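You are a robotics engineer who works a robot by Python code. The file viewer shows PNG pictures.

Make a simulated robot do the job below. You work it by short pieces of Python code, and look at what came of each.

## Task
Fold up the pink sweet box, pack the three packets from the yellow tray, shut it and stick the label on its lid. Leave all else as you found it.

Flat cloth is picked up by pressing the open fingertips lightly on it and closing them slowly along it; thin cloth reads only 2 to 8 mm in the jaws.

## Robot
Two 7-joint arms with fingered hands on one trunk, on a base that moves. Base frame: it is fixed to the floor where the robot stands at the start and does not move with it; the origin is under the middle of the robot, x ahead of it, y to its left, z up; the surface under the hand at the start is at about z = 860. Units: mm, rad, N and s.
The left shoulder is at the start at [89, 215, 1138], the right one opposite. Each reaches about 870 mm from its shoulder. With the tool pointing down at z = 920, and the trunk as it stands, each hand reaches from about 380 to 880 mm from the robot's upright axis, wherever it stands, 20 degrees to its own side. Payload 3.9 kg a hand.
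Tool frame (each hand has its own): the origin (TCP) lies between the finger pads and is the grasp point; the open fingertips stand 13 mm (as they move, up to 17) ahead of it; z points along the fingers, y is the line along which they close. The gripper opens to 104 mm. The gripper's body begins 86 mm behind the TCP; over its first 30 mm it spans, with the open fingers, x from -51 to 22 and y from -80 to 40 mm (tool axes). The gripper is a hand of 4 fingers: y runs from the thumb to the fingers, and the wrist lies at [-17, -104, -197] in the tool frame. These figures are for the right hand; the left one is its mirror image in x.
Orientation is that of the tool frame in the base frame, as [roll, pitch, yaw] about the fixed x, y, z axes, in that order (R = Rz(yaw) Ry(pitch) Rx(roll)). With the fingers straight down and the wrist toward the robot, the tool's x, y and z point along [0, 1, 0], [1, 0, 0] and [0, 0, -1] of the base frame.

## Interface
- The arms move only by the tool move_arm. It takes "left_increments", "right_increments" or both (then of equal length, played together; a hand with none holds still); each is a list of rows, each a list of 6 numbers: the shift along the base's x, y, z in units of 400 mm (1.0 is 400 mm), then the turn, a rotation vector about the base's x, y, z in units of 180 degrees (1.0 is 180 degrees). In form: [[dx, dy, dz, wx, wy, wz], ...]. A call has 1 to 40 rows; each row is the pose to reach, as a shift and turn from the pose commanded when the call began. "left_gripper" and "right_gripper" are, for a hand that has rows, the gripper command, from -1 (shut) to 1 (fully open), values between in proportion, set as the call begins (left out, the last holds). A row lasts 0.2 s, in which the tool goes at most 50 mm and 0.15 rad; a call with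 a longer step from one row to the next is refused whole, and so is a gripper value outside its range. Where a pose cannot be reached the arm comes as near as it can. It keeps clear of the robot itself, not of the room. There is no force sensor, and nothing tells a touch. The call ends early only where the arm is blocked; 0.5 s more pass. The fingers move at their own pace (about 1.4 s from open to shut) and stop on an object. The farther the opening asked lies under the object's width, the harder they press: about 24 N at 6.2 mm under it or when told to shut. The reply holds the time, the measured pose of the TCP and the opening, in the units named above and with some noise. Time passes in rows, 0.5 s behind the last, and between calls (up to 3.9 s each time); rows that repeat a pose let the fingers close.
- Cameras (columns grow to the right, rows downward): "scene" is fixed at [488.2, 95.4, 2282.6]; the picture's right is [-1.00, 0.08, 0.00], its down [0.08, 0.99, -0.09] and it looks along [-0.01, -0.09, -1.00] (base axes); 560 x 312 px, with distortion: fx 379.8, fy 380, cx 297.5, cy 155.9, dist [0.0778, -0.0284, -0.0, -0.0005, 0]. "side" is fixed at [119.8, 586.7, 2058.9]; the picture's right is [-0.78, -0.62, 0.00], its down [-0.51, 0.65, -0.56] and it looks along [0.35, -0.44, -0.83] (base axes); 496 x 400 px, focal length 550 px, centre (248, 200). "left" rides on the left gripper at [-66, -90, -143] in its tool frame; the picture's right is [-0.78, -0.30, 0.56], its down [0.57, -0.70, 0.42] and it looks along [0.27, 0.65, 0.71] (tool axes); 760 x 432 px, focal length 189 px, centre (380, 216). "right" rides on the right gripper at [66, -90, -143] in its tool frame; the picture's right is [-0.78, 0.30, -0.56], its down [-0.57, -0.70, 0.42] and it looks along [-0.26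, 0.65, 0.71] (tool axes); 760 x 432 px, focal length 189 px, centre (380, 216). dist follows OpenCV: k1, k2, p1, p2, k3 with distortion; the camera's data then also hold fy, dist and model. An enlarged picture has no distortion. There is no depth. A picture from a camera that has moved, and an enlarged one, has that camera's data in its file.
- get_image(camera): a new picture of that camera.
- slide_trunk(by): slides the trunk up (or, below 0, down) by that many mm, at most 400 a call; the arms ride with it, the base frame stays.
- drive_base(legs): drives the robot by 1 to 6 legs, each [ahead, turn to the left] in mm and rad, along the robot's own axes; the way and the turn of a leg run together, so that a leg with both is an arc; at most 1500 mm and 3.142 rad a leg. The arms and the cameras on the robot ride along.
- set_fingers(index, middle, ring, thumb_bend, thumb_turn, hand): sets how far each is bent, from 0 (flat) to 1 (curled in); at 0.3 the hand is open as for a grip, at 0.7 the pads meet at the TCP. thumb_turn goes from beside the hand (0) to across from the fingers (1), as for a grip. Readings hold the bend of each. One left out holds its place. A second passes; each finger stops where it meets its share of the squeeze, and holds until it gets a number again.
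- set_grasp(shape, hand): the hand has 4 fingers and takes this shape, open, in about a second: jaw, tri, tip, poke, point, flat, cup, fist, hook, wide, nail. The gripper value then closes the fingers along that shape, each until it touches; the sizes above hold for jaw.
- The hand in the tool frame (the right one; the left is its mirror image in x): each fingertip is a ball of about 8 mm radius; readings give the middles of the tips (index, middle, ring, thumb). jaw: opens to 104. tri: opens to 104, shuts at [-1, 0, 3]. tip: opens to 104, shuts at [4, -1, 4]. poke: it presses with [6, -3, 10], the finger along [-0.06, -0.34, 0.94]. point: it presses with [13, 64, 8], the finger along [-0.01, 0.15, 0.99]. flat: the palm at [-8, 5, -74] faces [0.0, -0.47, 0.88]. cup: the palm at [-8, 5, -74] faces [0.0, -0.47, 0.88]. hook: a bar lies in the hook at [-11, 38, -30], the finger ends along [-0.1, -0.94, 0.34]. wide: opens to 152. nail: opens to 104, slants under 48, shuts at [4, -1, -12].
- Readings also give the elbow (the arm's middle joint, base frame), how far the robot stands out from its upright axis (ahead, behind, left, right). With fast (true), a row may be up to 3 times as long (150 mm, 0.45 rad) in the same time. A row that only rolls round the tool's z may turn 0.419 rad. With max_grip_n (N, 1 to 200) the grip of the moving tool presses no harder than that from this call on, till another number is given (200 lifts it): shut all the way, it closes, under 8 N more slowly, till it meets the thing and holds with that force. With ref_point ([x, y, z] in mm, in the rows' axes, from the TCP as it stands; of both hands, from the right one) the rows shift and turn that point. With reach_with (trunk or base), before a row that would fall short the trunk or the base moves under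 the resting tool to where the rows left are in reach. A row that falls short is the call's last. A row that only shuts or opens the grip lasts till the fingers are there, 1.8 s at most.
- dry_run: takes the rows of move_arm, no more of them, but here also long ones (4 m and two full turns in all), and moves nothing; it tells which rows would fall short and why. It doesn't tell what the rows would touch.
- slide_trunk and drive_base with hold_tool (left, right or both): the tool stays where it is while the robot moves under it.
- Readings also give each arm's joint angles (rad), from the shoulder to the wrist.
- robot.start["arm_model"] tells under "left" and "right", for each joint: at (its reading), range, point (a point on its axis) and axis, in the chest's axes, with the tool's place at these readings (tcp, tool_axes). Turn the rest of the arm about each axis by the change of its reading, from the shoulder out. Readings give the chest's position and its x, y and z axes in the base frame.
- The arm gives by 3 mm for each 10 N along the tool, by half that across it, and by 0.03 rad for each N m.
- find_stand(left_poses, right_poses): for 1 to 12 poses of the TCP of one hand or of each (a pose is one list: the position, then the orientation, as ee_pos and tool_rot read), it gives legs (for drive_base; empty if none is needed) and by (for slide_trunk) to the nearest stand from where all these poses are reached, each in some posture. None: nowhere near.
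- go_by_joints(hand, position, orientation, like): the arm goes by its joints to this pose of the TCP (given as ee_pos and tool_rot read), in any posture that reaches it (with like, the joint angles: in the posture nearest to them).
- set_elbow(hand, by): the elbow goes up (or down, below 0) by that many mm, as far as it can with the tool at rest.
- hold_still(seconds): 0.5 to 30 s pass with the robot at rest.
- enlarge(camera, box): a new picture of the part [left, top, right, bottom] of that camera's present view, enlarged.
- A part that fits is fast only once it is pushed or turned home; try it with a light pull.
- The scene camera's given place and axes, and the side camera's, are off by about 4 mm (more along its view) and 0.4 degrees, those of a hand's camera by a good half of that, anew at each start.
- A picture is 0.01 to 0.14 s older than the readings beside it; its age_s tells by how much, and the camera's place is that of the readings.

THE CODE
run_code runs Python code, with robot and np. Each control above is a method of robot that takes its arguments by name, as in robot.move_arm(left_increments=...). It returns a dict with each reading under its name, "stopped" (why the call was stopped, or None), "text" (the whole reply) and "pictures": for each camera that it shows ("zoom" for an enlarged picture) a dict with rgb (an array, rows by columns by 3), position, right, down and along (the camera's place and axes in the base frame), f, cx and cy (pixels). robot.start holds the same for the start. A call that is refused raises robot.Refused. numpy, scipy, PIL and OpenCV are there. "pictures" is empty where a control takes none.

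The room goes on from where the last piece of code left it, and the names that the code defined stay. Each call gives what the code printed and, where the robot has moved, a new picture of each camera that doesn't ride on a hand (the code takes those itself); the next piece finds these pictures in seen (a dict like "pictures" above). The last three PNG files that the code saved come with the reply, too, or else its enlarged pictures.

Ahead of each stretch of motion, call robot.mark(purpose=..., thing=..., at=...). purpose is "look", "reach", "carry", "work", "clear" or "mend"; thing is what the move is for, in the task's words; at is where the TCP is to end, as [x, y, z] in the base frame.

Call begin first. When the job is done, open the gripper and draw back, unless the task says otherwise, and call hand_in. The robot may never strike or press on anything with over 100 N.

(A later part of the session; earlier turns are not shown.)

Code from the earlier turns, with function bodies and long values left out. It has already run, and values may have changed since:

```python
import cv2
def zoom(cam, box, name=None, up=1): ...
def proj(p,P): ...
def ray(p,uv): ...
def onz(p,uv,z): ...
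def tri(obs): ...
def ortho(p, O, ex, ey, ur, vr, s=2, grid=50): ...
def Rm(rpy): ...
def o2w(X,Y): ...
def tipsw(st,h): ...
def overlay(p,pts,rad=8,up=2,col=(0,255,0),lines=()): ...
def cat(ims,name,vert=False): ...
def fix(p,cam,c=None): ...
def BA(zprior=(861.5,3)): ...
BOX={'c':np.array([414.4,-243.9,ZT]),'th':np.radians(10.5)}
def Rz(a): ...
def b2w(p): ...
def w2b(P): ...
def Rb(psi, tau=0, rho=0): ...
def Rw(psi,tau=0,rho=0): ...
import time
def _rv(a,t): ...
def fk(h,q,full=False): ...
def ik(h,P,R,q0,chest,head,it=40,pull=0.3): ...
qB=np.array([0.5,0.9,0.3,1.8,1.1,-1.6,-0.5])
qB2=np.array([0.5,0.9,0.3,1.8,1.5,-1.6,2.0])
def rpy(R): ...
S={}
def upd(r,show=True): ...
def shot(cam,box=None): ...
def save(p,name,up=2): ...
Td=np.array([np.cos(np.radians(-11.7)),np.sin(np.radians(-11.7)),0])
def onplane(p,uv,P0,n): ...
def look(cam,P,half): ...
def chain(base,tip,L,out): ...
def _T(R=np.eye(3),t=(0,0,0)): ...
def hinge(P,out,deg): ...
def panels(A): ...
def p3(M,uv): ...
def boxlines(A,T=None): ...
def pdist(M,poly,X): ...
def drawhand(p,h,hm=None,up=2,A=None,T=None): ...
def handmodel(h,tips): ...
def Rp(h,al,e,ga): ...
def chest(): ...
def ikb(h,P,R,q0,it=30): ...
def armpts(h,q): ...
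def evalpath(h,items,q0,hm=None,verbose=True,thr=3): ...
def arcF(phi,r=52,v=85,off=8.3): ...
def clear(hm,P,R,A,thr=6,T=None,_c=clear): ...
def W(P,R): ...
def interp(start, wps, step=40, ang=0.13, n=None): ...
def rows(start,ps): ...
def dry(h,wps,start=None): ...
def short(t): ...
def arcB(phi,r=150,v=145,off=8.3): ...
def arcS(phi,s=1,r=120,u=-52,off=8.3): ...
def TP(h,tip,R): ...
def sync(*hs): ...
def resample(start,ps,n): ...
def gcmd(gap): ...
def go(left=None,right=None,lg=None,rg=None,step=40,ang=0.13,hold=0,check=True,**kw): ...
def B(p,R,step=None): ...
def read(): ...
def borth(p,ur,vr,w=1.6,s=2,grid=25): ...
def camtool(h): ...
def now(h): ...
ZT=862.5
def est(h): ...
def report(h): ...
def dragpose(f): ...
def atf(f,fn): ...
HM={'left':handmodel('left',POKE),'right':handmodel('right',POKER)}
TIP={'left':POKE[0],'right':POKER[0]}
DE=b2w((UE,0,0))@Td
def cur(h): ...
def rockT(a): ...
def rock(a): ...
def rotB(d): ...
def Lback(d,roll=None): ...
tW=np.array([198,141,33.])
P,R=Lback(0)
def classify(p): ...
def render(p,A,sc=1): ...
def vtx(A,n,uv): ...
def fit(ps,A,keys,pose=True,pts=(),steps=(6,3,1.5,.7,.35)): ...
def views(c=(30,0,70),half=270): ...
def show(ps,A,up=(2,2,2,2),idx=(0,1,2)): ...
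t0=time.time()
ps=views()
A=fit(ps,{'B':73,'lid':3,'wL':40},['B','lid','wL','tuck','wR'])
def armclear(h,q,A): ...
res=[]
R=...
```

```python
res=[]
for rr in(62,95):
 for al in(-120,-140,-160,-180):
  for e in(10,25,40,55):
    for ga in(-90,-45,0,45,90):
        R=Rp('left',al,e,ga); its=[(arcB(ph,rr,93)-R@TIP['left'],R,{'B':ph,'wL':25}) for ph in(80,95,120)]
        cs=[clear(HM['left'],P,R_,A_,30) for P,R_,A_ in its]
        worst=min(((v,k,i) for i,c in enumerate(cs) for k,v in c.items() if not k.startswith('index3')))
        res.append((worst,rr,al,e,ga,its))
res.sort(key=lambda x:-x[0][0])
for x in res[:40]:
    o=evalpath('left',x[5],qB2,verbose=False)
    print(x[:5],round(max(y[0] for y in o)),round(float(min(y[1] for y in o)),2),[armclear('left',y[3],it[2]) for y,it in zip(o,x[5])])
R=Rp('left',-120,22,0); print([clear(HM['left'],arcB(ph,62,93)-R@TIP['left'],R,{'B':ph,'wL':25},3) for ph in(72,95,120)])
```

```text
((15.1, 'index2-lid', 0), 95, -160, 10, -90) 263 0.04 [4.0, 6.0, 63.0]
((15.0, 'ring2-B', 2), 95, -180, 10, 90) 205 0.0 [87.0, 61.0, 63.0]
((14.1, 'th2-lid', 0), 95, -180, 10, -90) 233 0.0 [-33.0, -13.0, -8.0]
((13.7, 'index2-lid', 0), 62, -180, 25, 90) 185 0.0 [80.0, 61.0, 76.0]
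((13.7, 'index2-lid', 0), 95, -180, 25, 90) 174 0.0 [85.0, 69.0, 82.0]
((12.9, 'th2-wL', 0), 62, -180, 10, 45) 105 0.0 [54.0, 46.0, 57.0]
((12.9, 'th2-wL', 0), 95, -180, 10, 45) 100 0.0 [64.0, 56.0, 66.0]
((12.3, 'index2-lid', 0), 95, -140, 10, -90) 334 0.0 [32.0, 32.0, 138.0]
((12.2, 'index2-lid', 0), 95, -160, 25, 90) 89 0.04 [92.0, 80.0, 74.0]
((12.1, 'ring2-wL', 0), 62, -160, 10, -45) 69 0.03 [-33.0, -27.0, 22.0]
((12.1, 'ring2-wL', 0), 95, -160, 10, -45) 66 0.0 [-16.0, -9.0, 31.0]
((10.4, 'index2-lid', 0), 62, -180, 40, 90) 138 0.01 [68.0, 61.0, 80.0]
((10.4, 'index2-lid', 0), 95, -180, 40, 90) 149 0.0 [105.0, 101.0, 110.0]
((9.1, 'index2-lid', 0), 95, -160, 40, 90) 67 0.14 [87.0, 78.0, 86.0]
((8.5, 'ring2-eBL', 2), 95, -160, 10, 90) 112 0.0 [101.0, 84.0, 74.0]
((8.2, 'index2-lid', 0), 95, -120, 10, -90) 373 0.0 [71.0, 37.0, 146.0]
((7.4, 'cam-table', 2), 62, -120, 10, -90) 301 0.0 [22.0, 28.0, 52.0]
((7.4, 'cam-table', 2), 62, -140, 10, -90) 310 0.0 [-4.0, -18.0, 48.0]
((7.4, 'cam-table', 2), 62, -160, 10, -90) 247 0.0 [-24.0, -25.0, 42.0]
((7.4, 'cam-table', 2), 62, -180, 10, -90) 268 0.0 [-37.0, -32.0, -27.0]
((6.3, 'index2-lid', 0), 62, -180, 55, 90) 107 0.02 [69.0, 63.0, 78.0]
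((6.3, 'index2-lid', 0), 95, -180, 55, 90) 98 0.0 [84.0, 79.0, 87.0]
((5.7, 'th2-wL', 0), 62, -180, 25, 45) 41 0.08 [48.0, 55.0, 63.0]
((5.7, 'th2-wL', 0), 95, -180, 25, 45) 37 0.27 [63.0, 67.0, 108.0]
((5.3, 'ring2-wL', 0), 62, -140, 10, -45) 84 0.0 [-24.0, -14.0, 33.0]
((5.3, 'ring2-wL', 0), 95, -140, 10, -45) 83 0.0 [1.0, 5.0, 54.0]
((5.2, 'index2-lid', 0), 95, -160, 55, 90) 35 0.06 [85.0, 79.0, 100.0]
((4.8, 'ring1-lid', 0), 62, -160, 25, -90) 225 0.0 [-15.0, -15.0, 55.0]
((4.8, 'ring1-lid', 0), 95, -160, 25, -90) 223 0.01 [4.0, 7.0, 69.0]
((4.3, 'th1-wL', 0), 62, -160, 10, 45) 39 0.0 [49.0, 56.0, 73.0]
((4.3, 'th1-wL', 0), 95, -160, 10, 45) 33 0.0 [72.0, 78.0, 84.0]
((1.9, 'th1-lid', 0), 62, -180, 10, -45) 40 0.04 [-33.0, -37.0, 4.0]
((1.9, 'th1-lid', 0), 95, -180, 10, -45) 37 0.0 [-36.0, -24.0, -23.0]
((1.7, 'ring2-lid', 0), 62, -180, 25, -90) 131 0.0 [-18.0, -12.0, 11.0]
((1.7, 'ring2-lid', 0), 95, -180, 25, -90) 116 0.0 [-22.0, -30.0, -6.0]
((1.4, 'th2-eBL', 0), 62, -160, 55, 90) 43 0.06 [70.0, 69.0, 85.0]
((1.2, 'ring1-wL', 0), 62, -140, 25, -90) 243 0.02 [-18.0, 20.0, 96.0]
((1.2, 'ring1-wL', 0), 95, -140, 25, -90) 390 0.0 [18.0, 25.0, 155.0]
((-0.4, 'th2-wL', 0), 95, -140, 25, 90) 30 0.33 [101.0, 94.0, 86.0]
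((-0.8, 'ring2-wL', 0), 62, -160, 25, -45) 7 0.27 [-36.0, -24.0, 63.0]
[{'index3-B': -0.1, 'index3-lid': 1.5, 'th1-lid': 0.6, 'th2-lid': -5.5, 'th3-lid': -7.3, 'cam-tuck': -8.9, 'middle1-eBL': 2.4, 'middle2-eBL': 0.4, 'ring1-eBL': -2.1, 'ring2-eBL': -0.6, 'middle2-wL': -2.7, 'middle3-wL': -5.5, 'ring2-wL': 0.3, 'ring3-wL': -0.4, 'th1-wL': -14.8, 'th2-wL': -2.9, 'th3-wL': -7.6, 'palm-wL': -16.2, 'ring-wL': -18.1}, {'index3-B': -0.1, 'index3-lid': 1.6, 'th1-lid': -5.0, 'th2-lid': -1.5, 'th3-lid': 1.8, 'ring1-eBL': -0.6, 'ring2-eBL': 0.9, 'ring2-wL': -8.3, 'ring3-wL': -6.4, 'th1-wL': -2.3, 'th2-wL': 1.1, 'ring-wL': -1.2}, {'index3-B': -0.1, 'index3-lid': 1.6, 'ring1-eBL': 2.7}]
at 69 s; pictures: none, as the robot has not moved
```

```python
res=[]
for rr in(62,90):
 for al in(-90,-105,-120):
  for e in(20,35,50):
    for ga in(135,160,180,205):
        its=[]
        for ph in(62,95,120):
            R=rotB((ph-95)*0.5)[:3,:3]@Rp('left',al,e,ga); its.append((arcB(ph,rr,93)-R@TIP['left'],R,{'B':ph,'wL':20}))
        cs=[clear(HM['left'],P,R_,A_,30) for P,R_,A_ in its]
        worst=min(((v,k,i) for i,c in enumerate(cs) for k,v in c.items() if not k.startswith('index3')))
        res.append((worst,rr,al,e,ga,its))
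res.sort(key=lambda x:-x[0][0])
for x in res[:16]:
    o=evalpath('left',x[5],qB,verbose=False)
    print(x[:5],round(max(y[0] for y in o)),round(float(min(y[1] for y in o)),2),o[1][3].round(1))
```

```text
((-0.3, 'th1-eBL', 0), 90, -120, 50, 135) 87 0.11 [ 0.9  0.3  0.4  0.4  1.6 -1.9 -1.2]
((-2.3, 'wrist-table', 0), 90, -105, 50, 205) 386 0.0 [ 0.9  0.3 -0.   0.6  1.9 -2.  -1.8]
((-3.6, 'index2-lid', 0), 90, -90, 50, 205) 199 0.0 [ 0.9  0.4 -0.2  0.5  2.1 -2.  -1.9]
((-5.2, 'index2-lid', 0), 62, -90, 50, 135) 0 0.59 [ 0.4  0.2  0.2  1.1  1.8 -1.3 -1.1]
((-5.5, 'th1-eBL', 2), 90, -90, 50, 180) 119 0.0 [ 0.9  0.3  0.2  0.4  1.8 -2.  -1.7]
((-5.8, 'wrist-table', 0), 90, -105, 50, 180) 180 0.0 [ 1.   0.4  0.3  0.3  1.7 -2.  -1.7]
((-6.2, 'th1-eBL', 2), 90, -105, 50, 160) 113 0.0 [ 0.9  0.3  0.5  0.5  1.6 -2.  -1.4]
((-7.1, 'wrist-table', 0), 90, -120, 50, 160) 168 0.0 [ 0.9  0.3  0.1  0.5  1.9 -2.  -1.4]
((-7.4, 'th3-eBL', 0), 62, -105, 50, 135) 32 0.36 [ 0.8  0.3  0.2  0.5  1.8 -1.6 -1.3]
((-8.2, 'th2-wL', 2), 90, -105, 50, 135) 29 0.41 [ 0.6  0.3  0.2  0.8  1.8 -1.6 -1.1]
((-8.9, 'th3-wL', 0), 90, -90, 50, 135) 0 0.61 [ 0.4  0.2  0.2  1.3  1.8 -1.3 -1. ]
((-9.1, 'th1-eBL', 0), 90, -90, 50, 160) 55 0.0 [ 1.   0.3  0.5  0.2  1.6 -1.8 -1.6]
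((-11.3, 'th2-eBL', 0), 62, -90, 50, 160) 59 0.08 [ 0.8  0.2  0.5  0.6  1.6 -1.8 -1.5]
((-12.6, 'wrist-table', 0), 90, -120, 50, 205) 377 0.0 [ 0.9  0.4  0.1  0.6  2.  -2.  -1.6]
((-13.6, 'wrist-table', 0), 62, -90, 50, 205) 214 0.0 [ 0.9  0.3 -0.1  0.5  1.9 -2.  -1.9]
((-14.2, 'th1-eBL', 2), 62, -120, 50, 135) 89 0.08 [ 0.9  0.3  0.4  0.4  1.6 -1.9 -1.3]
at 69 s; pictures: none, as the robot has not moved
```

```python
P,R=cur('left'); print(P,R)
def about(P,R,d): T=rotB(d); return T[:3,:3]@P+T[:3,3],T[:3,:3]@R
robot.mark(purpose='clear',thing='lid of the pink sweet box',at=b2w(P+[20,50,0]).round().tolist())
w1=about(P,R,-7);w2=about(P,R,-16);w3=about(P,R,-22)
r=go(left=[B(w1[0]+[0,4,0],R),B(w2[0]+[0,14,0],R),B(w3[0]+[0,34,0],R),B(w3[0]+[0,62,0],R)])
ps=views(); A=fit(ps,{'B':60,'lid':0,'wL':25},['B','lid','wL','tuck','wR']); show(ps,A,idx=(0,1,2))
```

```text
[ 92.9  138.77 122.18] [[-0.28  0.63  0.73]
 [-0.06  0.75 -0.66]
 [-0.96 -0.23 -0.17]]
t 70.5 rows 4
left tcp [134.6 202.7 106.4] err [-2.2  1.9  0.3] [ 0.1 -0.2  0.1] gap 0.0 tips [[138.6, 200.6, 113.1]] q [ 0.18  0.69 -0.51  1.53 -0.2  -0.15  2.58]
{'B': 18.0, 'lid': 0.0, 'wL': 16.4, 'tuck': -6.0, 'wR': -3.8} shift [0. 0. 0.] dth 0.0 edge u -35.8
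at 70 s; pictures: scene, side, a.png, b.png, c.png
```

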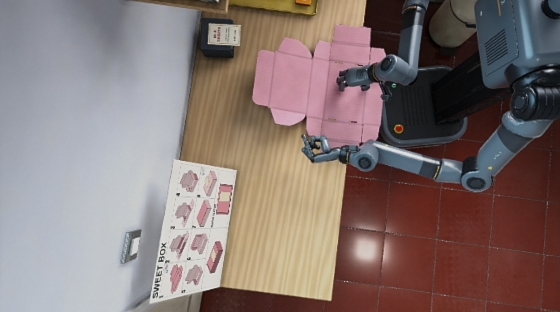

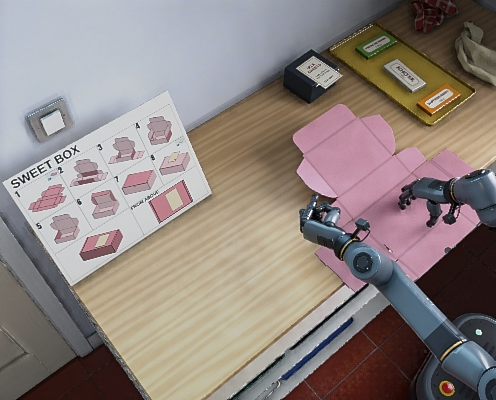

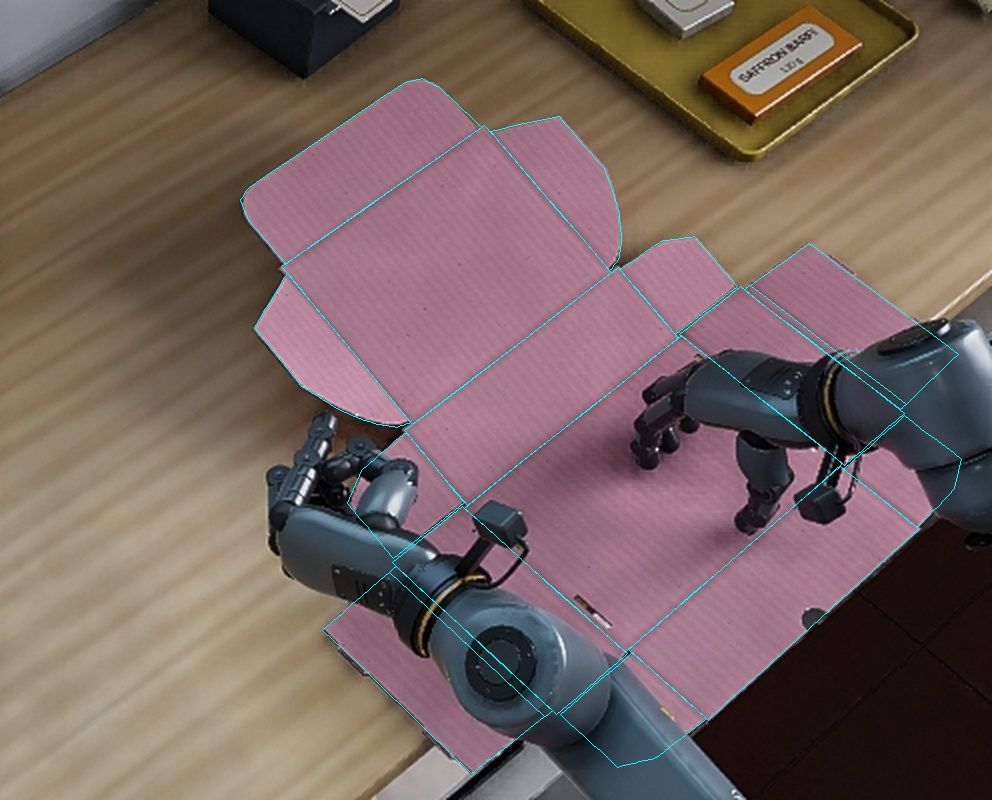

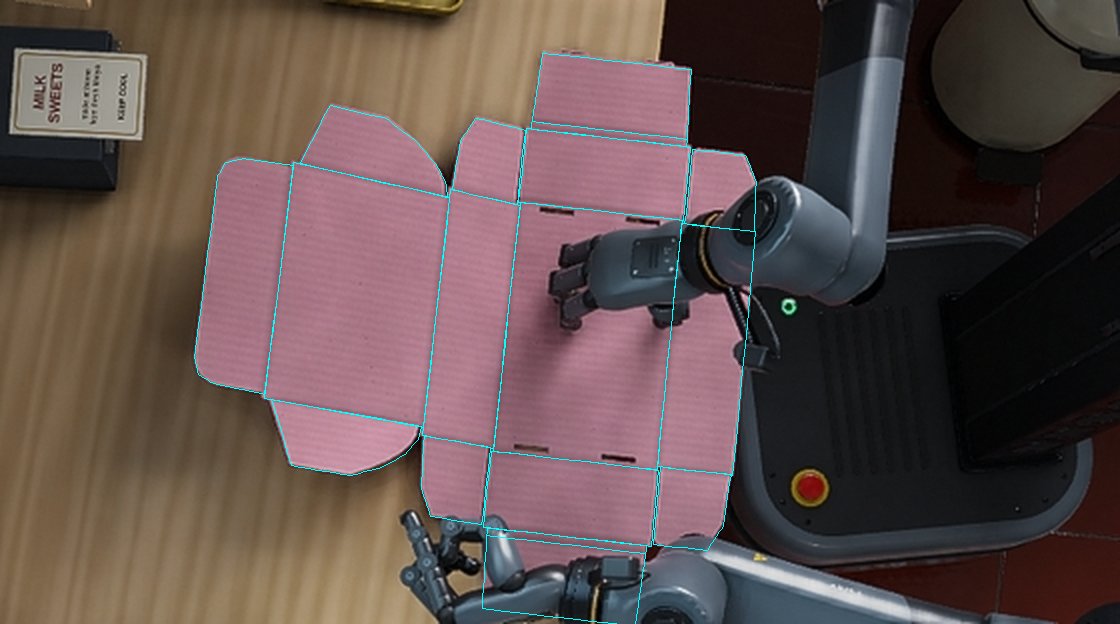

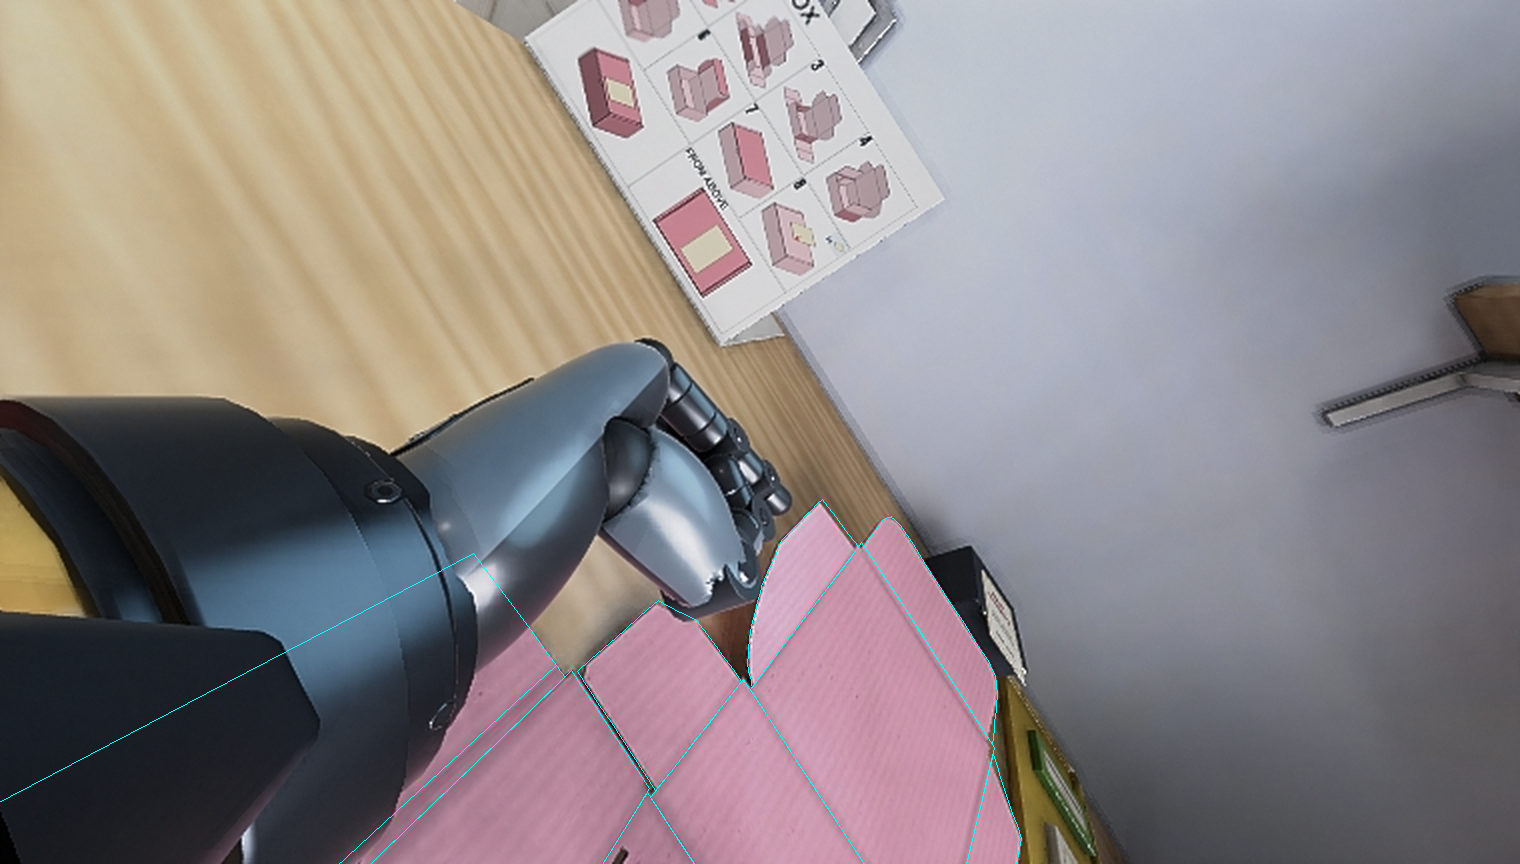

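```python
robot.mark(purpose='reach',thing='lid of the pink sweet box',at=b2w((190,150,30)).round().tolist())
r=upd(robot.set_grasp(shape='flat',hand='left'),False); print(r['t'],S['left_fingertips'],S['left_bend'])
ps=views(); A=fit(ps,A,['B','lid','wL'],pose=False)
drawhand(look('side',S['left_ee_pos'],170),'left').save('a.png'); drawhand(look('scene',S['left_ee_pos'],150),'left').save('b.png')
```

```text
71.4 [[-16.3, 93.2, -22.3], [10.4, 98.9, -11.4], [37.9, 88.2, -14.7], [-43.3, 52.8, -43.8]] [0.01, 0.05, 0.08, 0.36, 0.06]
{'B': 18.0, 'lid': 0.0, 'wL': 16.4, 'tuck': -6.0, 'wR': -3.8} shift [0. 0. 0.] dth 0.0 edge u -35.8
at 71 s; pictures: scene, side, a.png, b.png
```

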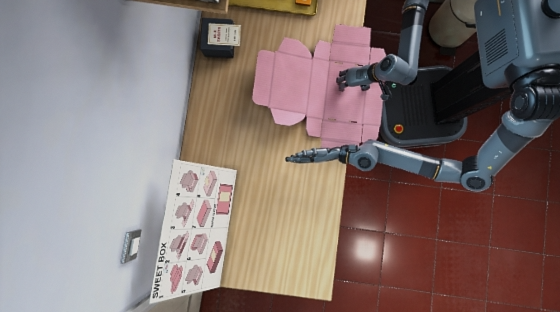

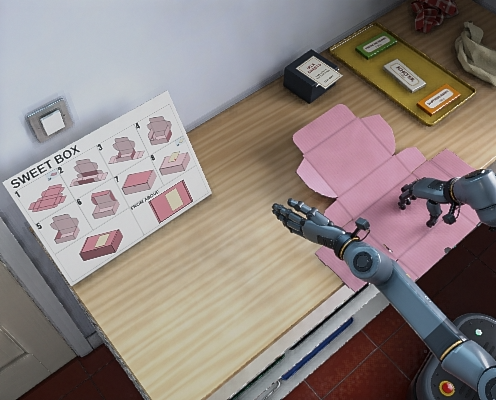

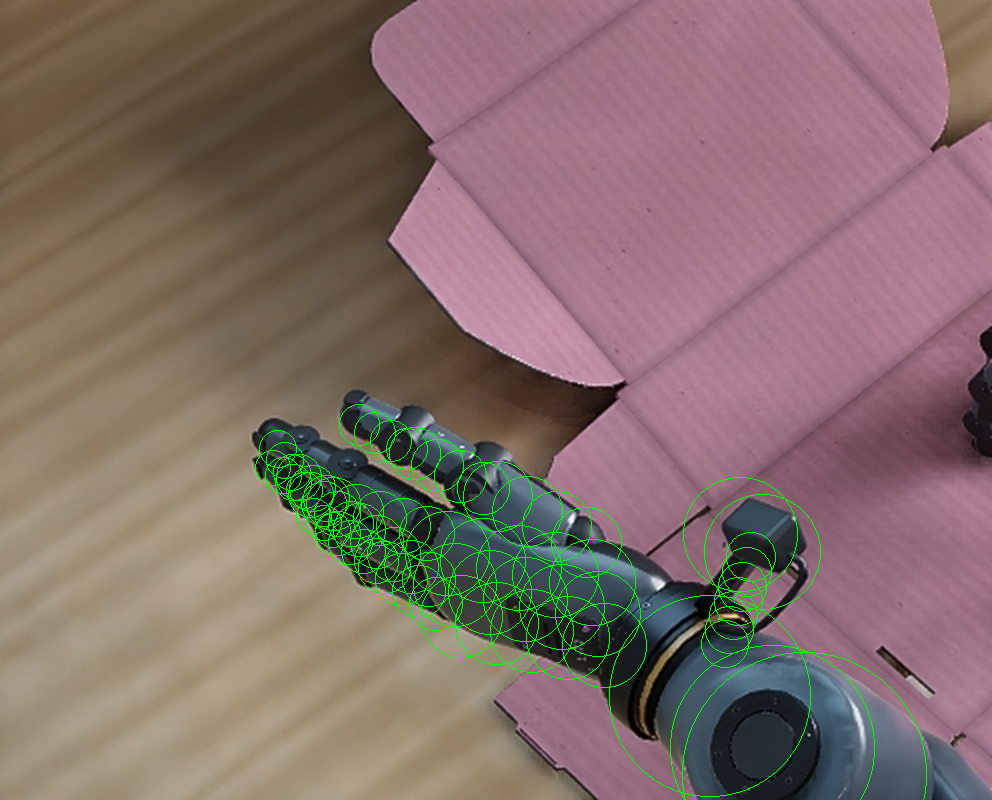

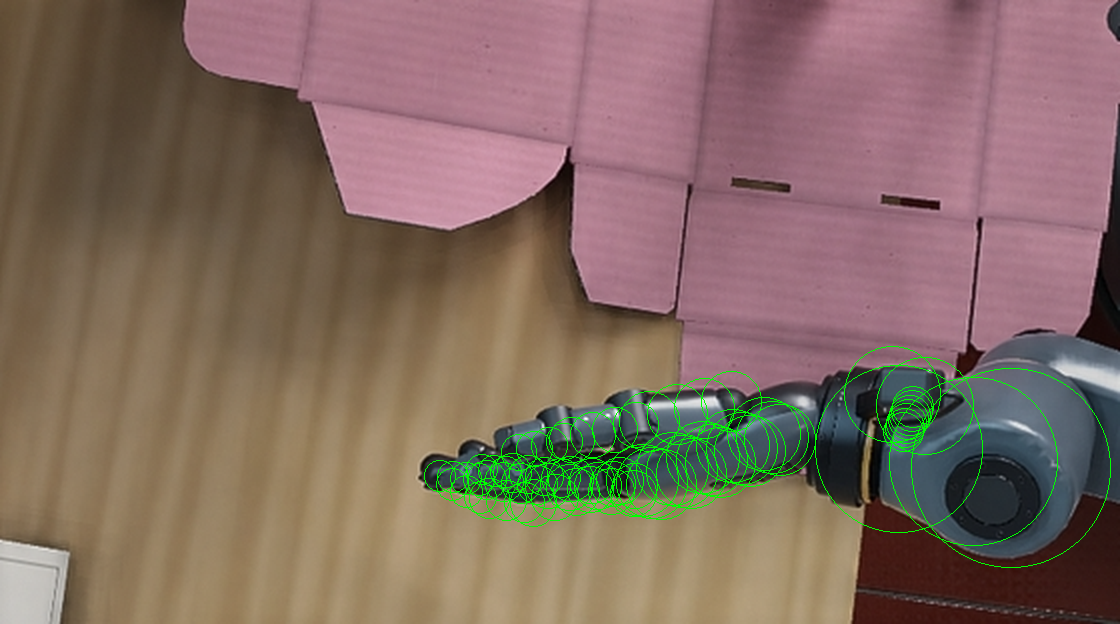

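```python
FLAT=np.array(S['left_fingertips'])
def mkflat(tips):
    global FLAT,HF,FT
    FLAT=np.array(tips); HF={'left':handmodel('left',FLAT),'right':handmodel('right',FLAT*[-1,1,1])}; FT={'left':FLAT,'right':FLAT*[-1,1,1]}
mkflat(FLAT)
def Rf(al,e,ga,ft=None):
    ft=np.array([0,0.73,0.68]) if ft is None else np.array(ft,float); ft=ft/np.linalg.norm(ft); pt=np.array([0,-ft[2],ft[1]])
    al,e,ga=np.radians([al,e,ga]); f=np.array([np.cos(al)*np.cos(e),np.sin(al)*np.cos(e),-np.sin(e)]); up=np.array([0,0,1.])-f*f[2];up/=np.linalg.norm(up)
    p=_rv(f,ga)@up
    return np.stack([f,p,np.cross(f,p)],1)@np.stack([ft,pt,np.cross(ft,pt)],0)
def touch(hm,P,R,A,names,n,gap=0):
    # shift P along n (outer normal) until the hand just touches the named panels
    pn=panels(A); P=P+n*60
    for i in range(40):
        X=hm[1]@R.T+P; d=min((pdist(*pn[k],X)-hm[2]-0.8).min() for k in names)-gap
        if d<0.1: break
        P=P-n*min(d,20)
    return P
def backpose(ph,rr,v,al,e,ga):
    R=Rf(al,e,ga); p=np.radians(ph); n=np.array([np.sin(p),0,-np.cos(p)])
    P=arcB(ph,rr,v)-R@FLAT[2]; A_={'B':ph,'wL':25}
    return touch(HF['left'],P,R,A_,['B','lid'],n),R,A_
tab=[(18,128,88,-58,4,12),(35,120,88,-62,2,28),(55,105,88,-68,0,50),(75,92,88,-72,0,70),(95,85,88,-74,2,85),(115,82,86,-74,6,92),(135,80,84,-72,12,98),(150,80,82,-70,18,102),(163,80,82,-70,22,105)]
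its=[backpose(*t) for t in tab]
o=evalpath('left',its,S['left_joint angles'],hm=HF['left'],thr=2)
print([armclear('left',x[3],it[2]) for x,it in zip(o,its)])
```

```text
[192. 141. 109.] err 157 m 0.00 [ 1.38  0.66 -2.57  1.3   1.59  1.4   3.  ] [ 117.   18. 1238.] {'ring2-lid': 0.0, 'ring3-lid': 1.9, 'ring2-wL': 0.0, 'ring3-wL': 1.9}
[156. 134. 141.] err 92 m 0.00 [ 1.32  0.65 -2.57  1.08  1.39  1.52  3.  ] [ 112.   22. 1223.] {'ring2-lid': 0.0, 'ring3-lid': 1.9, 'ring2-wL': 0.0, 'ring3-wL': 1.9}
[ 97. 127. 154.] err 13 m 0.00 [ 1.12  0.48 -2.57  0.48  1.29  1.75  3.  ] [  97.   -8. 1153.] {'ring2-lid': 0.0, 'ring3-lid': 1.9, 'ring2-wL': 0.0, 'ring3-wL': 1.9}
[ 43. 123. 146.] err 0 m 0.30 [ 1.02  0.68 -1.94  0.62  0.57  1.66  2.7 ] [  79.   37. 1155.] {'ring2-lid': 0.0, 'ring3-lid': 1.9, 'ring2-wL': 0.0, 'ring3-wL': 1.9, 'th2-wL': 0.7}
[ -0. 120. 133.] err 0 m 0.48 [ 0.99  0.87 -1.8   0.9   0.33  1.53  2.42] [  60.   84. 1178.] {'ring2-lid': 0.0, 'ring3-lid': 1.9, 'ring2-wL': 0.0, 'ring3-wL': 1.9}
[-33. 115. 121.] err 0 m 0.64 [ 0.97  1.02 -1.75  1.14  0.21  1.37  2.31] [  37.  118. 1197.] {'ring2-lid': 0.0, 'ring3-lid': 1.9, 'ring2-wL': 0.0, 'ring3-wL': 1.9}
[-63. 106. 103.] err 0 m 0.78 [ 0.93  1.16 -1.71  1.36  0.11  1.18  2.23] [  13.  144. 1214.] {'ring2-lid': -0.0, 'ring3-lid': 1.2, 'ring2-wL': 0.3}
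[-80.  98.  86.] err 0 m 0.80 [ 0.92  1.24 -1.71  1.49  0.03  1.01  2.21] [  -2.  156. 1227.] {'ring2-lid': 1.9, 'ring3-lid': 0.0}
[-89.  96.  70.] err 0 m 0.80 [ 0.92  1.25 -1.71  1.53 -0.04  0.94  2.2 ] [  -5.  159. 1229.] {'ring3-lid': 0.0}
[20.0, 30.0, 48.0, 61.0, 73.0, 81.0, 90.0, 100.0, 102.0]
at 71 s; pictures: none, as the robot has not moved
```

```python
mkflat([[-11.5,55,3.5],[11,55.5,4],[34.5,55.5,0],[-43,54,-45]]); FD=(0,0.27,0.96)
def backpose(ph,rr,v,al,e,ga):
    R=Rf(al,e,ga,FD); p=np.radians(ph); n=np.array([np.sin(p),0,-np.cos(p)])
    P=arcB(ph,rr,v)-R@FLAT[2]; A_={'B':ph,'wL':25}
    return touch(HF['left'],P,R,A_,['B','lid'],n),R,A_
tab=[(18,125,90,-66,4,14),(35,118,90,-70,2,30),(55,105,90,-74,0,52),(75,92,90,-78,0,72),(95,85,90,-80,2,88),(115,82,88,-80,6,95),(135,80,86,-80,12,102),(150,80,84,-80,18,108),(163,80,84,-80,22,112)]
its=[backpose(*t) for t in tab]
o=evalpath('left',its,S['left_joint angles'],hm=HF['left'],thr=2)
print([armclear('left',x[3],it[2]) for x,it in zip(o,its)])
```

```text
[209. 108.  93.] err 119 m 0.00 [ 1.57  0.64 -2.57  1.36  1.6   0.83  3.  ] [ 129.   -3. 1291.] {'index3-lid': 1.4, 'middle3-lid': 0.8, 'ring2-lid': 1.4, 'ring3-lid': 0.0, 'index3-wL': 1.4, 'middle3-wL': 2.0, 'ring2-wL': 1.4}
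[174. 103. 126.] err 41 m 0.00 [ 1.54  0.69 -2.57  1.24  1.35  0.98  3.  ] [ 124.   12. 1285.] {'middle3-lid': 1.2, 'ring2-lid': 1.0, 'ring3-lid': -0.0, 'ring2-wL': 1.0, 'ring3-wL': 1.8, 'th2-wL': 0.8}
[116.  99. 142.] err 0 m 0.25 [ 1.29  0.95 -2.1   1.31  0.89  0.89  2.75] [  80.   87. 1252.] {'index3-lid': 0.8, 'middle2-lid': 1.2, 'middle3-lid': 0.6, 'ring2-lid': 1.1, 'ring3-lid': 0.0, 'index3-wL': 1.0, 'middle2-wL': 1.2, 'middle3-wL': 1.9, 'ring2-wL': 1.1, 'ring3-wL': 1.8, 'th1-wL': 0.7, 'th2-wL': -5.2}
[ 63.  96. 137.] err 0 m 0.63 [ 1.08  1.07 -1.86  1.42  0.74  0.91  2.37] [  44.  121. 1226.] {'index2-lid': 1.0, 'index3-lid': 1.4, 'middle2-lid': 1.2, 'middle3-lid': 0.8, 'ring2-lid': 1.7, 'ring3-lid': 0.0, 'index2-wL': 1.0, 'middle2-wL': 1.2, 'ring2-wL': 1.7, 'th1-wL': -4.1, 'th2-wL': -8.3}
[ 21.  94. 123.] err 0 m 0.87 [ 0.91  1.13 -1.7   1.48  0.63  0.94  2.08] [  14.  139. 1204.] {'ring3-lid': 0.0, 'th1-wL': -11.3, 'th2-wL': -7.8}
[-11.  90. 110.] err 0 m 0.94 [ 0.8   1.19 -1.61  1.58  0.56  0.88  1.92] [ -10.  154. 1200.] {'ring3-lid': 0.0, 'th1-wL': -7.5}
[-37.  86.  89.] err 0 m 0.87 [ 0.71  1.23 -1.54  1.64  0.48  0.82  1.78] [ -29.  164. 1197.] {'ring3-lid': 0.0}
[-54.  82.  68.] err 0 m 0.84 [ 0.65  1.25 -1.5   1.67  0.4   0.75  1.67] [ -40.  168. 1194.] {'ring3-lid': 0.0}
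[-64.  82.  49.] err 0 m 0.85 [ 0.6   1.24 -1.47  1.67  0.33  0.72  1.61] [ -47.  169. 1187.] {'ring3-lid': 0.0}
[89.0, 97.0, 89.0, 70.0, 61.0, 75.0, 84.0, 89.0, 88.0]
at 71 s; pictures: none, as the robot has not moved
```

```python
def setbend(b):
    global FD
    y=np.interp(b,[0.3,0.46,0.7],[59.5,39.2,8]); xs=np.interp(b,[0.3,0.7],[0,1])
    mkflat([[-12+5*xs,y,3.8],[11,y,4],[35-5*xs,y,0],[-43,54,-45]]); FD=(0,y-31,84)
for b in(0.4,0.5,0.6):
  setbend(b)
  for al in(-70,-80,-90):
    for e,ga in((4,14),(4,24),(10,18)):
        it=backpose(18,122,92,al,e,ga); o=evalpath('left',[it],[1.22,0.66,-1.44,1.03,1.51,-0.97,2.04],hm=HF['left'],verbose=False,thr=0)[0]
        print(b,al,e,ga,round(o[0]),round(float(o[1]),2),o[3].round(1),o[2])
```

```text
0.4 -70 4 14 4 0.19 [ 1.1  0.3 -0.2  0.2  1.6 -1.3  1.2] {}
0.4 -70 4 24 0 0.66 [ 0.9  0.5 -0.6  0.7  1.9 -1.1  1.2] {}
0.4 -70 10 18 0 0.7 [ 1.   0.5 -0.7  0.7  1.9 -1.1  1.4] {'index3-lid': -0.0, 'th2-wL': -3.1}
0.4 -80 4 14 49 0.53 [ 1.   0.4 -0.3  0.6  1.6 -1.4  1.3] {'th1-wL': -1.6}
0.4 -80 4 24 38 0.0 [ 1.2  0.3 -0.2  0.   1.6 -1.4  0.8] {'th1-wL': -3.2, 'th2-wL': -2.6}
0.4 -80 10 18 33 0.61 [ 0.9  0.4 -0.4  0.6  1.6 -1.3  1.3] {'th1-wL': -3.5, 'th2-wL': -7.8}
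0.4 -90 4 14 88 0.46 [ 1.   0.4 -0.3  0.5  1.6 -1.5  1.2] {'th1-wL': -6.5, 'th2-wL': -3.0}
0.4 -90 4 24 73 0.52 [ 0.9  0.4 -0.2  0.7  1.6 -1.5  1.1] {'th1-wL': -9.3, 'th2-wL': -5.8}
0.4 -90 10 18 69 0.54 [ 1.   0.4 -0.4  0.6  1.6 -1.5  1.2] {'ring3-lid': -0.0, 'th1-wL': -9.8, 'th2-wL': -9.9}
0.5 -70 4 14 0 0.64 [ 1.   0.5 -0.7  0.7  1.9 -1.   1.5] {'th1-wL': -2.0}
0.5 -70 4 24 0 0.87 [ 0.9  0.6 -0.8  0.9  1.9 -0.9  1.4] {'index3-lid': -0.0, 'th1-wL': -3.8, 'th2-wL': -2.2}
0.5 -70 10 18 0 0.86 [ 1.   0.6 -0.9  0.9  1.8 -0.9  1.6] {'th1-wL': -3.0, 'th2-wL': -5.4}
0.5 -80 4 14 32 0.47 [ 1.   0.4 -0.4  0.5  1.6 -1.3  1.3] {'th1-wL': -5.8, 'th2-wL': -2.3}
0.5 -80 4 24 8 0.3 [ 1.1  0.3 -0.3  0.3  1.6 -1.2  1.1] {'index3-lid': -0.0, 'th1-wL': -8.6, 'th2-wL': -5.6}
0.5 -80 10 18 15 0.63 [ 1.   0.4 -0.5  0.7  1.6 -1.2  1.4] {'th1-wL': -8.6, 'th2-wL': -9.7}
0.5 -90 4 14 69 0.44 [ 1.1  0.4 -0.5  0.5  1.6 -1.4  1.2] {'ring3-lid': -0.0, 'th1-wL': -10.7, 'th2-wL': -3.7}
0.5 -90 4 24 55 0.66 [ 0.9  0.4 -0.4  0.7  1.6 -1.3  1.1] {'th1-wL': -12.2, 'th2-wL': -8.7}
0.5 -90 10 18 50 0.53 [ 1.   0.4 -0.6  0.6  1.6 -1.3  1.2] {'th1-wL': -10.8, 'th2-wL': -10.8}
0.6 -70 4 14 0 0.79 [ 1.   0.6 -0.9  0.8  1.8 -0.9  1.7] {'th1-wL': -4.4, 'th2-wL': -0.9}
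0.6 -70 4 24 0 1.0 [ 0.9  0.7 -1.   1.   1.8 -0.7  1.7] {'th1-wL': -7.2, 'th2-wL': -4.0}
0.6 -70 10 18 0 0.95 [ 1.   0.6 -1.1  1.   1.7 -0.8  1.8] {'ring3-lid': -0.0, 'th1-wL': -7.1, 'th2-wL': -6.5}
0.6 -80 4 14 27 0.0 [ 1.3  0.2 -0.5  0.   1.6 -1.2  1.2] {'th1-wL': -8.7, 'th2-wL': -2.7}
0.6 -80 4 24 0 0.66 [ 1.   0.5 -0.8  0.7  1.8 -1.   1.3] {'th1-wL': -11.3, 'th2-wL': -7.8}
0.6 -80 10 18 0 0.6 [ 1.1  0.5 -0.9  0.6  1.8 -1.   1.5] {'th1-wL': -12.1, 'th2-wL': -9.6}
0.6 -90 4 14 51 0.4 [ 1.1  0.3 -0.6  0.4  1.6 -1.3  1.3] {'th1-wL': -12.7, 'th2-wL': -2.6}
0.6 -90 4 24 36 0.65 [ 1.   0.4 -0.5  0.7  1.6 -1.2  1.2] {'th1-wL': -13.6, 'th2-wL': -8.1}
0.6 -90 10 18 30 0.49 [ 1.1  0.4 -0.7  0.5  1.6 -1.2  1.3] {'th1-wL': -12.5, 'th2-wL': -9.7, 'palm-wL': -1.0}
at 71 s; pictures: none, as the robot has not moved
```

```python
setbend(0.42)
tab=[(18,122,92,-68,5,20),(35,116,92,-70,3,34),(55,105,92,-73,0,54),(75,92,92,-76,0,72),(95,85,90,-78,2,86),(115,82,88,-78,6,94),(135,80,86,-78,12,100),(150,80,84,-78,18,106),(163,80,84,-78,22,110)]
its=[backpose(*t) for t in tab]
o=evalpath('left',its,[0.9,0.5,-0.6,0.7,1.9,-1.1,1.2],hm=HF['left'],thr=0)
P0,R0=its[0][:2]; f0=R0@(np.array(FD)/np.linalg.norm(FD))
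Pin=P0+[0,0,-7]; Ppre=Pin-f0*88+[0,0,2]
for t in np.linspace(0,1,5): print(clear(HF['left'],Ppre+(Pin-Ppre)*t,R0,{'B':18,'wL':16},4))
Pc,Rc=cur('left'); mid=(Ppre+[0,15,35],R0)
for P,R in interp((Pc,Rc),[mid,(Ppre,R0)],30,0.25): print(clear(HF['left'],P,R,{'B':18,'wL':16},4),end='')
print(); print(short(dry('left',[W(*mid),W(Ppre,R0),W(Pin,R0)]+[W(*i[:2]) for i in its])))
```

```text
[207. 100.  82.] err 0 m 0.77 [ 0.85  0.48 -0.51  0.81  1.77 -1.04  1.4 ] [  78.    3. 1126.] {}
[175.  97. 116.] err 0 m 0.97 [ 0.63  0.57 -0.41  1.2   1.7  -0.95  1.34] [  30.   42. 1092.] {'th2-wL': -3.0}
[124.  94. 135.] err 0 m 0.96 [ 0.39  0.56 -0.24  1.46  1.71 -0.91  1.  ] [ -28.   53. 1054.] {'th1-wL': -2.2, 'th2-wL': -6.4}
[ 73.  91. 133.] err 0 m 0.87 [ 0.22  0.47 -0.09  1.59  1.75 -0.96  0.61] [ -75.   40. 1024.] {'ring3-lid': -0.0, 'th1-wL': -7.0, 'th2-wL': -9.3}
[ 33.  87. 123.] err 0 m 0.77 [ 0.1   0.37  0.01  1.65  1.77 -1.05  0.29] [-108.   20. 1007.] {'th1-wL': -14.1, 'th2-wL': -10.6}
[  1.  82. 110.] err 0 m 0.74 [ 0.01  0.33  0.05  1.74  1.74 -1.09  0.13] [-138.   12.  999.] {'ring3-lid': -0.0, 'th1-wL': -14.1}
[-25.  77.  90.] err 0 m 0.71 [-0.07  0.33  0.04  1.8   1.7  -1.1  -0.  ] [-161.   11.  997.] {'ring3-lid': -0.0, 'th1-wL': -7.4}
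[-42.  74.  70.] err 0 m 0.68 [-0.11  0.34  0.03  1.84  1.67 -1.1  -0.14] [-174.   13.  998.] {}
[-52.  73.  50.] err 0 m 0.68 [-0.13  0.35  0.01  1.83  1.65 -1.1  -0.24] [-181.   15.  999.] {}
{}
{}
{}
{}
{'th1-wL': 0.2, 'th2-wL': -2.8, 'ring1-table': 2.1, 'ring2-table': 3.6}
{}{}{}{}{}{}{}
every row is in reach
at 71 s; pictures: scene, side
```

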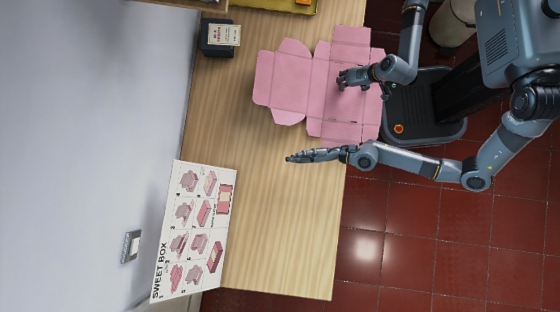

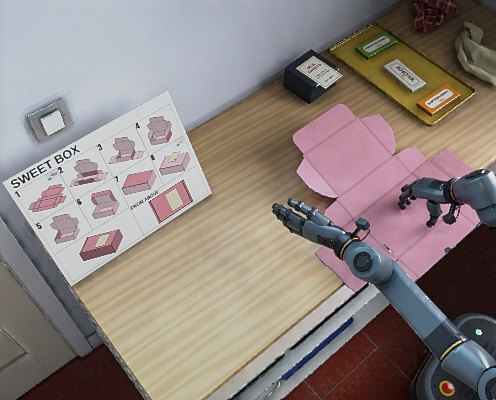

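```python
r=upd(robot.set_fingers(index=0.42,middle=0.42,ring=0.42,hand='left'),False); print(S['left_fingertips'],S['left_bend'])
r=go(left=[B(*mid),B(Ppre,R0,20)]); print(S['left_fingertips'],S['left_bend'])
drawhand(look('side',S['left_ee_pos'],170),'left',A=A).save('a.png'); drawhand(look('scene',S['left_ee_pos'],170),'left',A=A).save('b.png')
```

```text
[[-10.4, 43.9, 4.6], [10.7, 51.6, 6.1], [33.4, 45.9, -0.7], [-41.1, 55.6, -46.9]] [0.42, 0.35, 0.41, 0.34, 0.0]
t 77.0 rows 11
left tcp [174.5 182.5  82.8] err [ 0.2  0.9 -1.5] [-0.2  0.1 -0.1] gap 45.6 tips [[200.1, 183.9, 45.4], [180.8, 177.6, 37.6], [160.2, 172.4, 30.2], [214.7, 243.1, 41.5]] q [ 0.78  0.54 -0.28  0.78  1.68 -1.23  1.31]
[[-10.4, 43.9, 4.6], [11.3, 44.3, 3.8], [33.7, 44.0, 1.6], [-41.1, 55.6, -46.9]] [0.42, 0.42, 0.42, 0.34, 0.0]
at 77 s; pictures: scene, side, a.png, b.png
```

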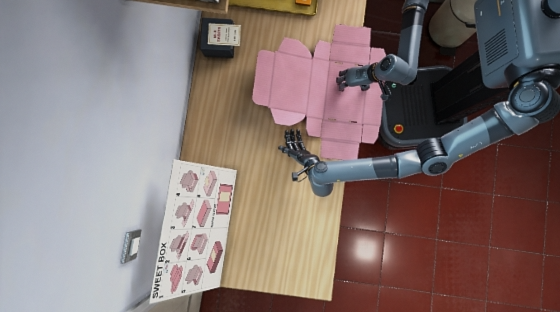

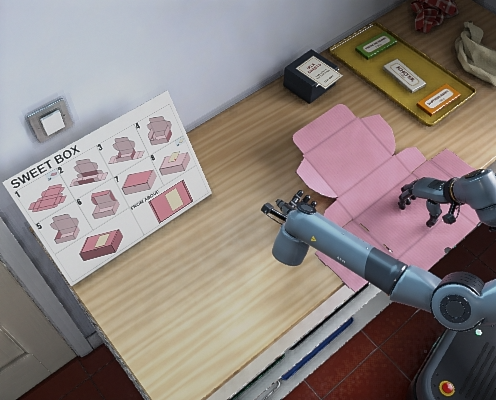

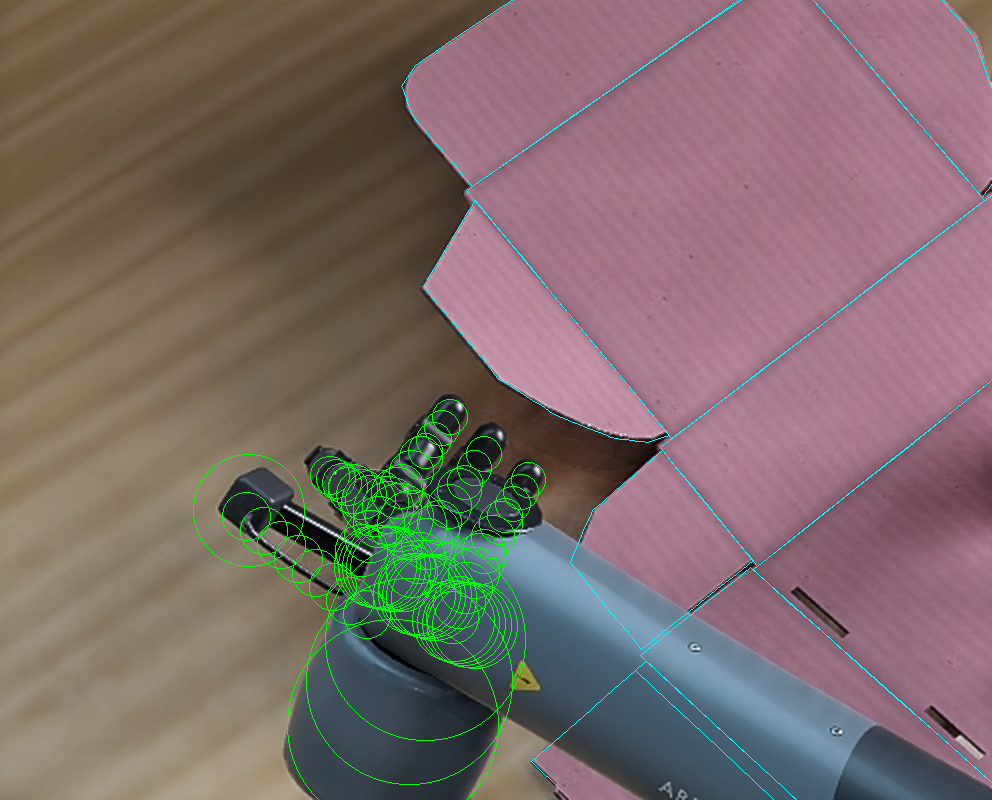

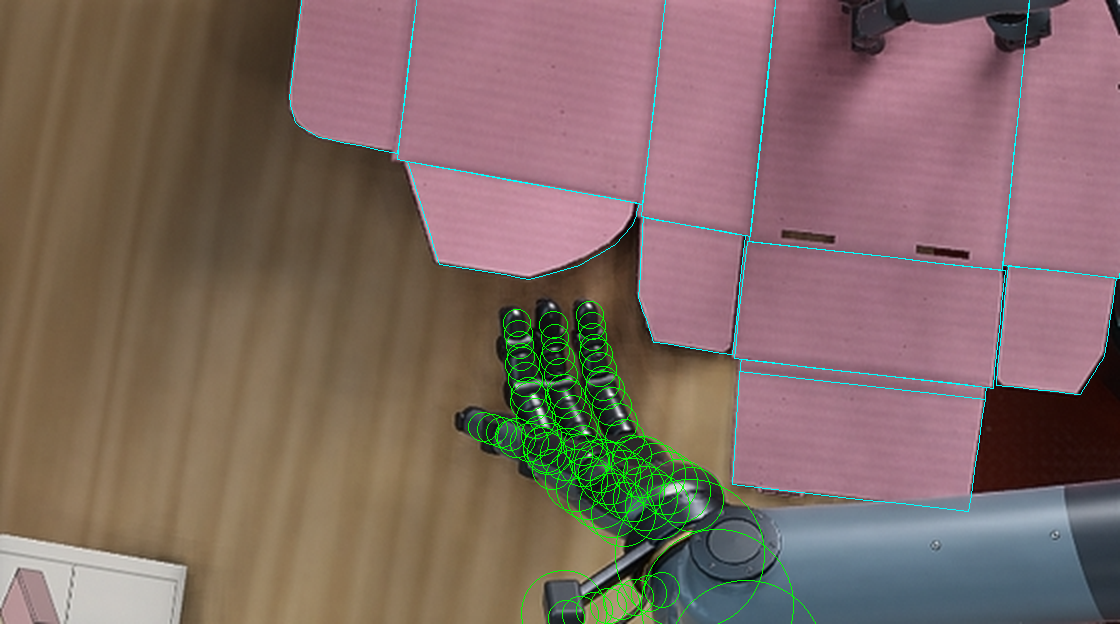

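```python
mkflat(S['left_fingertips'])
tab=[(18,122,93,-68,5,20),(35,116,95,-72,3,34),(55,106,98,-78,0,54),(75,95,99,-83,0,72),(98,86,98,-85,2,87),(115,82,96,-85,6,95),(135,80,92,-83,12,101),(150,80,88,-80,18,106),(163,80,86,-78,22,110)]
def tabpose(ph):
    t=np.array(tab,float); return backpose(*[np.interp(ph,t[:,0],t[:,i]) for i in range(6)])
for ph in(18,35,55,75,98,115,135,163): P,R,A_=tabpose(ph); print(ph,clear(HF['left'],P,R,A_,0))
P0,R0,_=tabpose(18); Pin=P0+[0,0,-6]; print(clear(HF['left'],Pin,R0,{'B':18,'wL':16},4))
robot.mark(purpose='work',thing='pink sweet box: fold the back wall up',at=b2w(tabpose(98)[0]).round().tolist())
r=go(left=[B(Pin,R0,22)]+[W(*tabpose(ph)[:2]) for ph in np.arange(20,99,6)],ang=0.145); report('right')
ps=views(); A=fit(ps,{'B':98,'lid':0,'wL':28},['B','lid','wL','tuck','wR']); show(ps,A,idx=(0,1,3))
```

```text
18 {'index3-lid': -0.0}
35 {'ring3-lid': -0.0}
55 {'ring3-lid': -0.0}
75 {}
98 {}
115 {}
135 {}
163 {}
{'th1-wL': 2.7, 'th2-wL': 0.5}
t 81.1 rows 18
left tcp [ 25.8 102.6 122.2] err [-2.2  1.  -1.3] [ 0.3 -0.3  0.2] gap 45.4 tips [[69.8, 94.8, 130.1], [69.1, 96.4, 108.5], [67.6, 101.5, 86.7], [86.4, 144.4, 161.8]] q [ 0.18  0.45  0.01  1.52  1.9  -1.18  0.19]
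right tcp [-24.5 -17.7  15.3] err [-0.2  0.   5.9] [ 0.2 -0.6  0.3] gap 60.8 tips [[13.4, -6.9, 9.3], [14.2, -28.6, 9.0], [14.5, -50.5, 12.3], [-63.2, -17.1, 14.9]] q [ 0.5   0.31 -1.13  1.81 -0.03 -1.63  1.46]
{'B': 98.0, 'lid': 0.0, 'wL': 21.5, 'tuck': 10.7, 'wR': 3.7} shift [-0.5 -1.7  0. ] dth 0.0 edge u -35.3
at 81 s; pictures: scene, side, a.png, b.png, c.png
```

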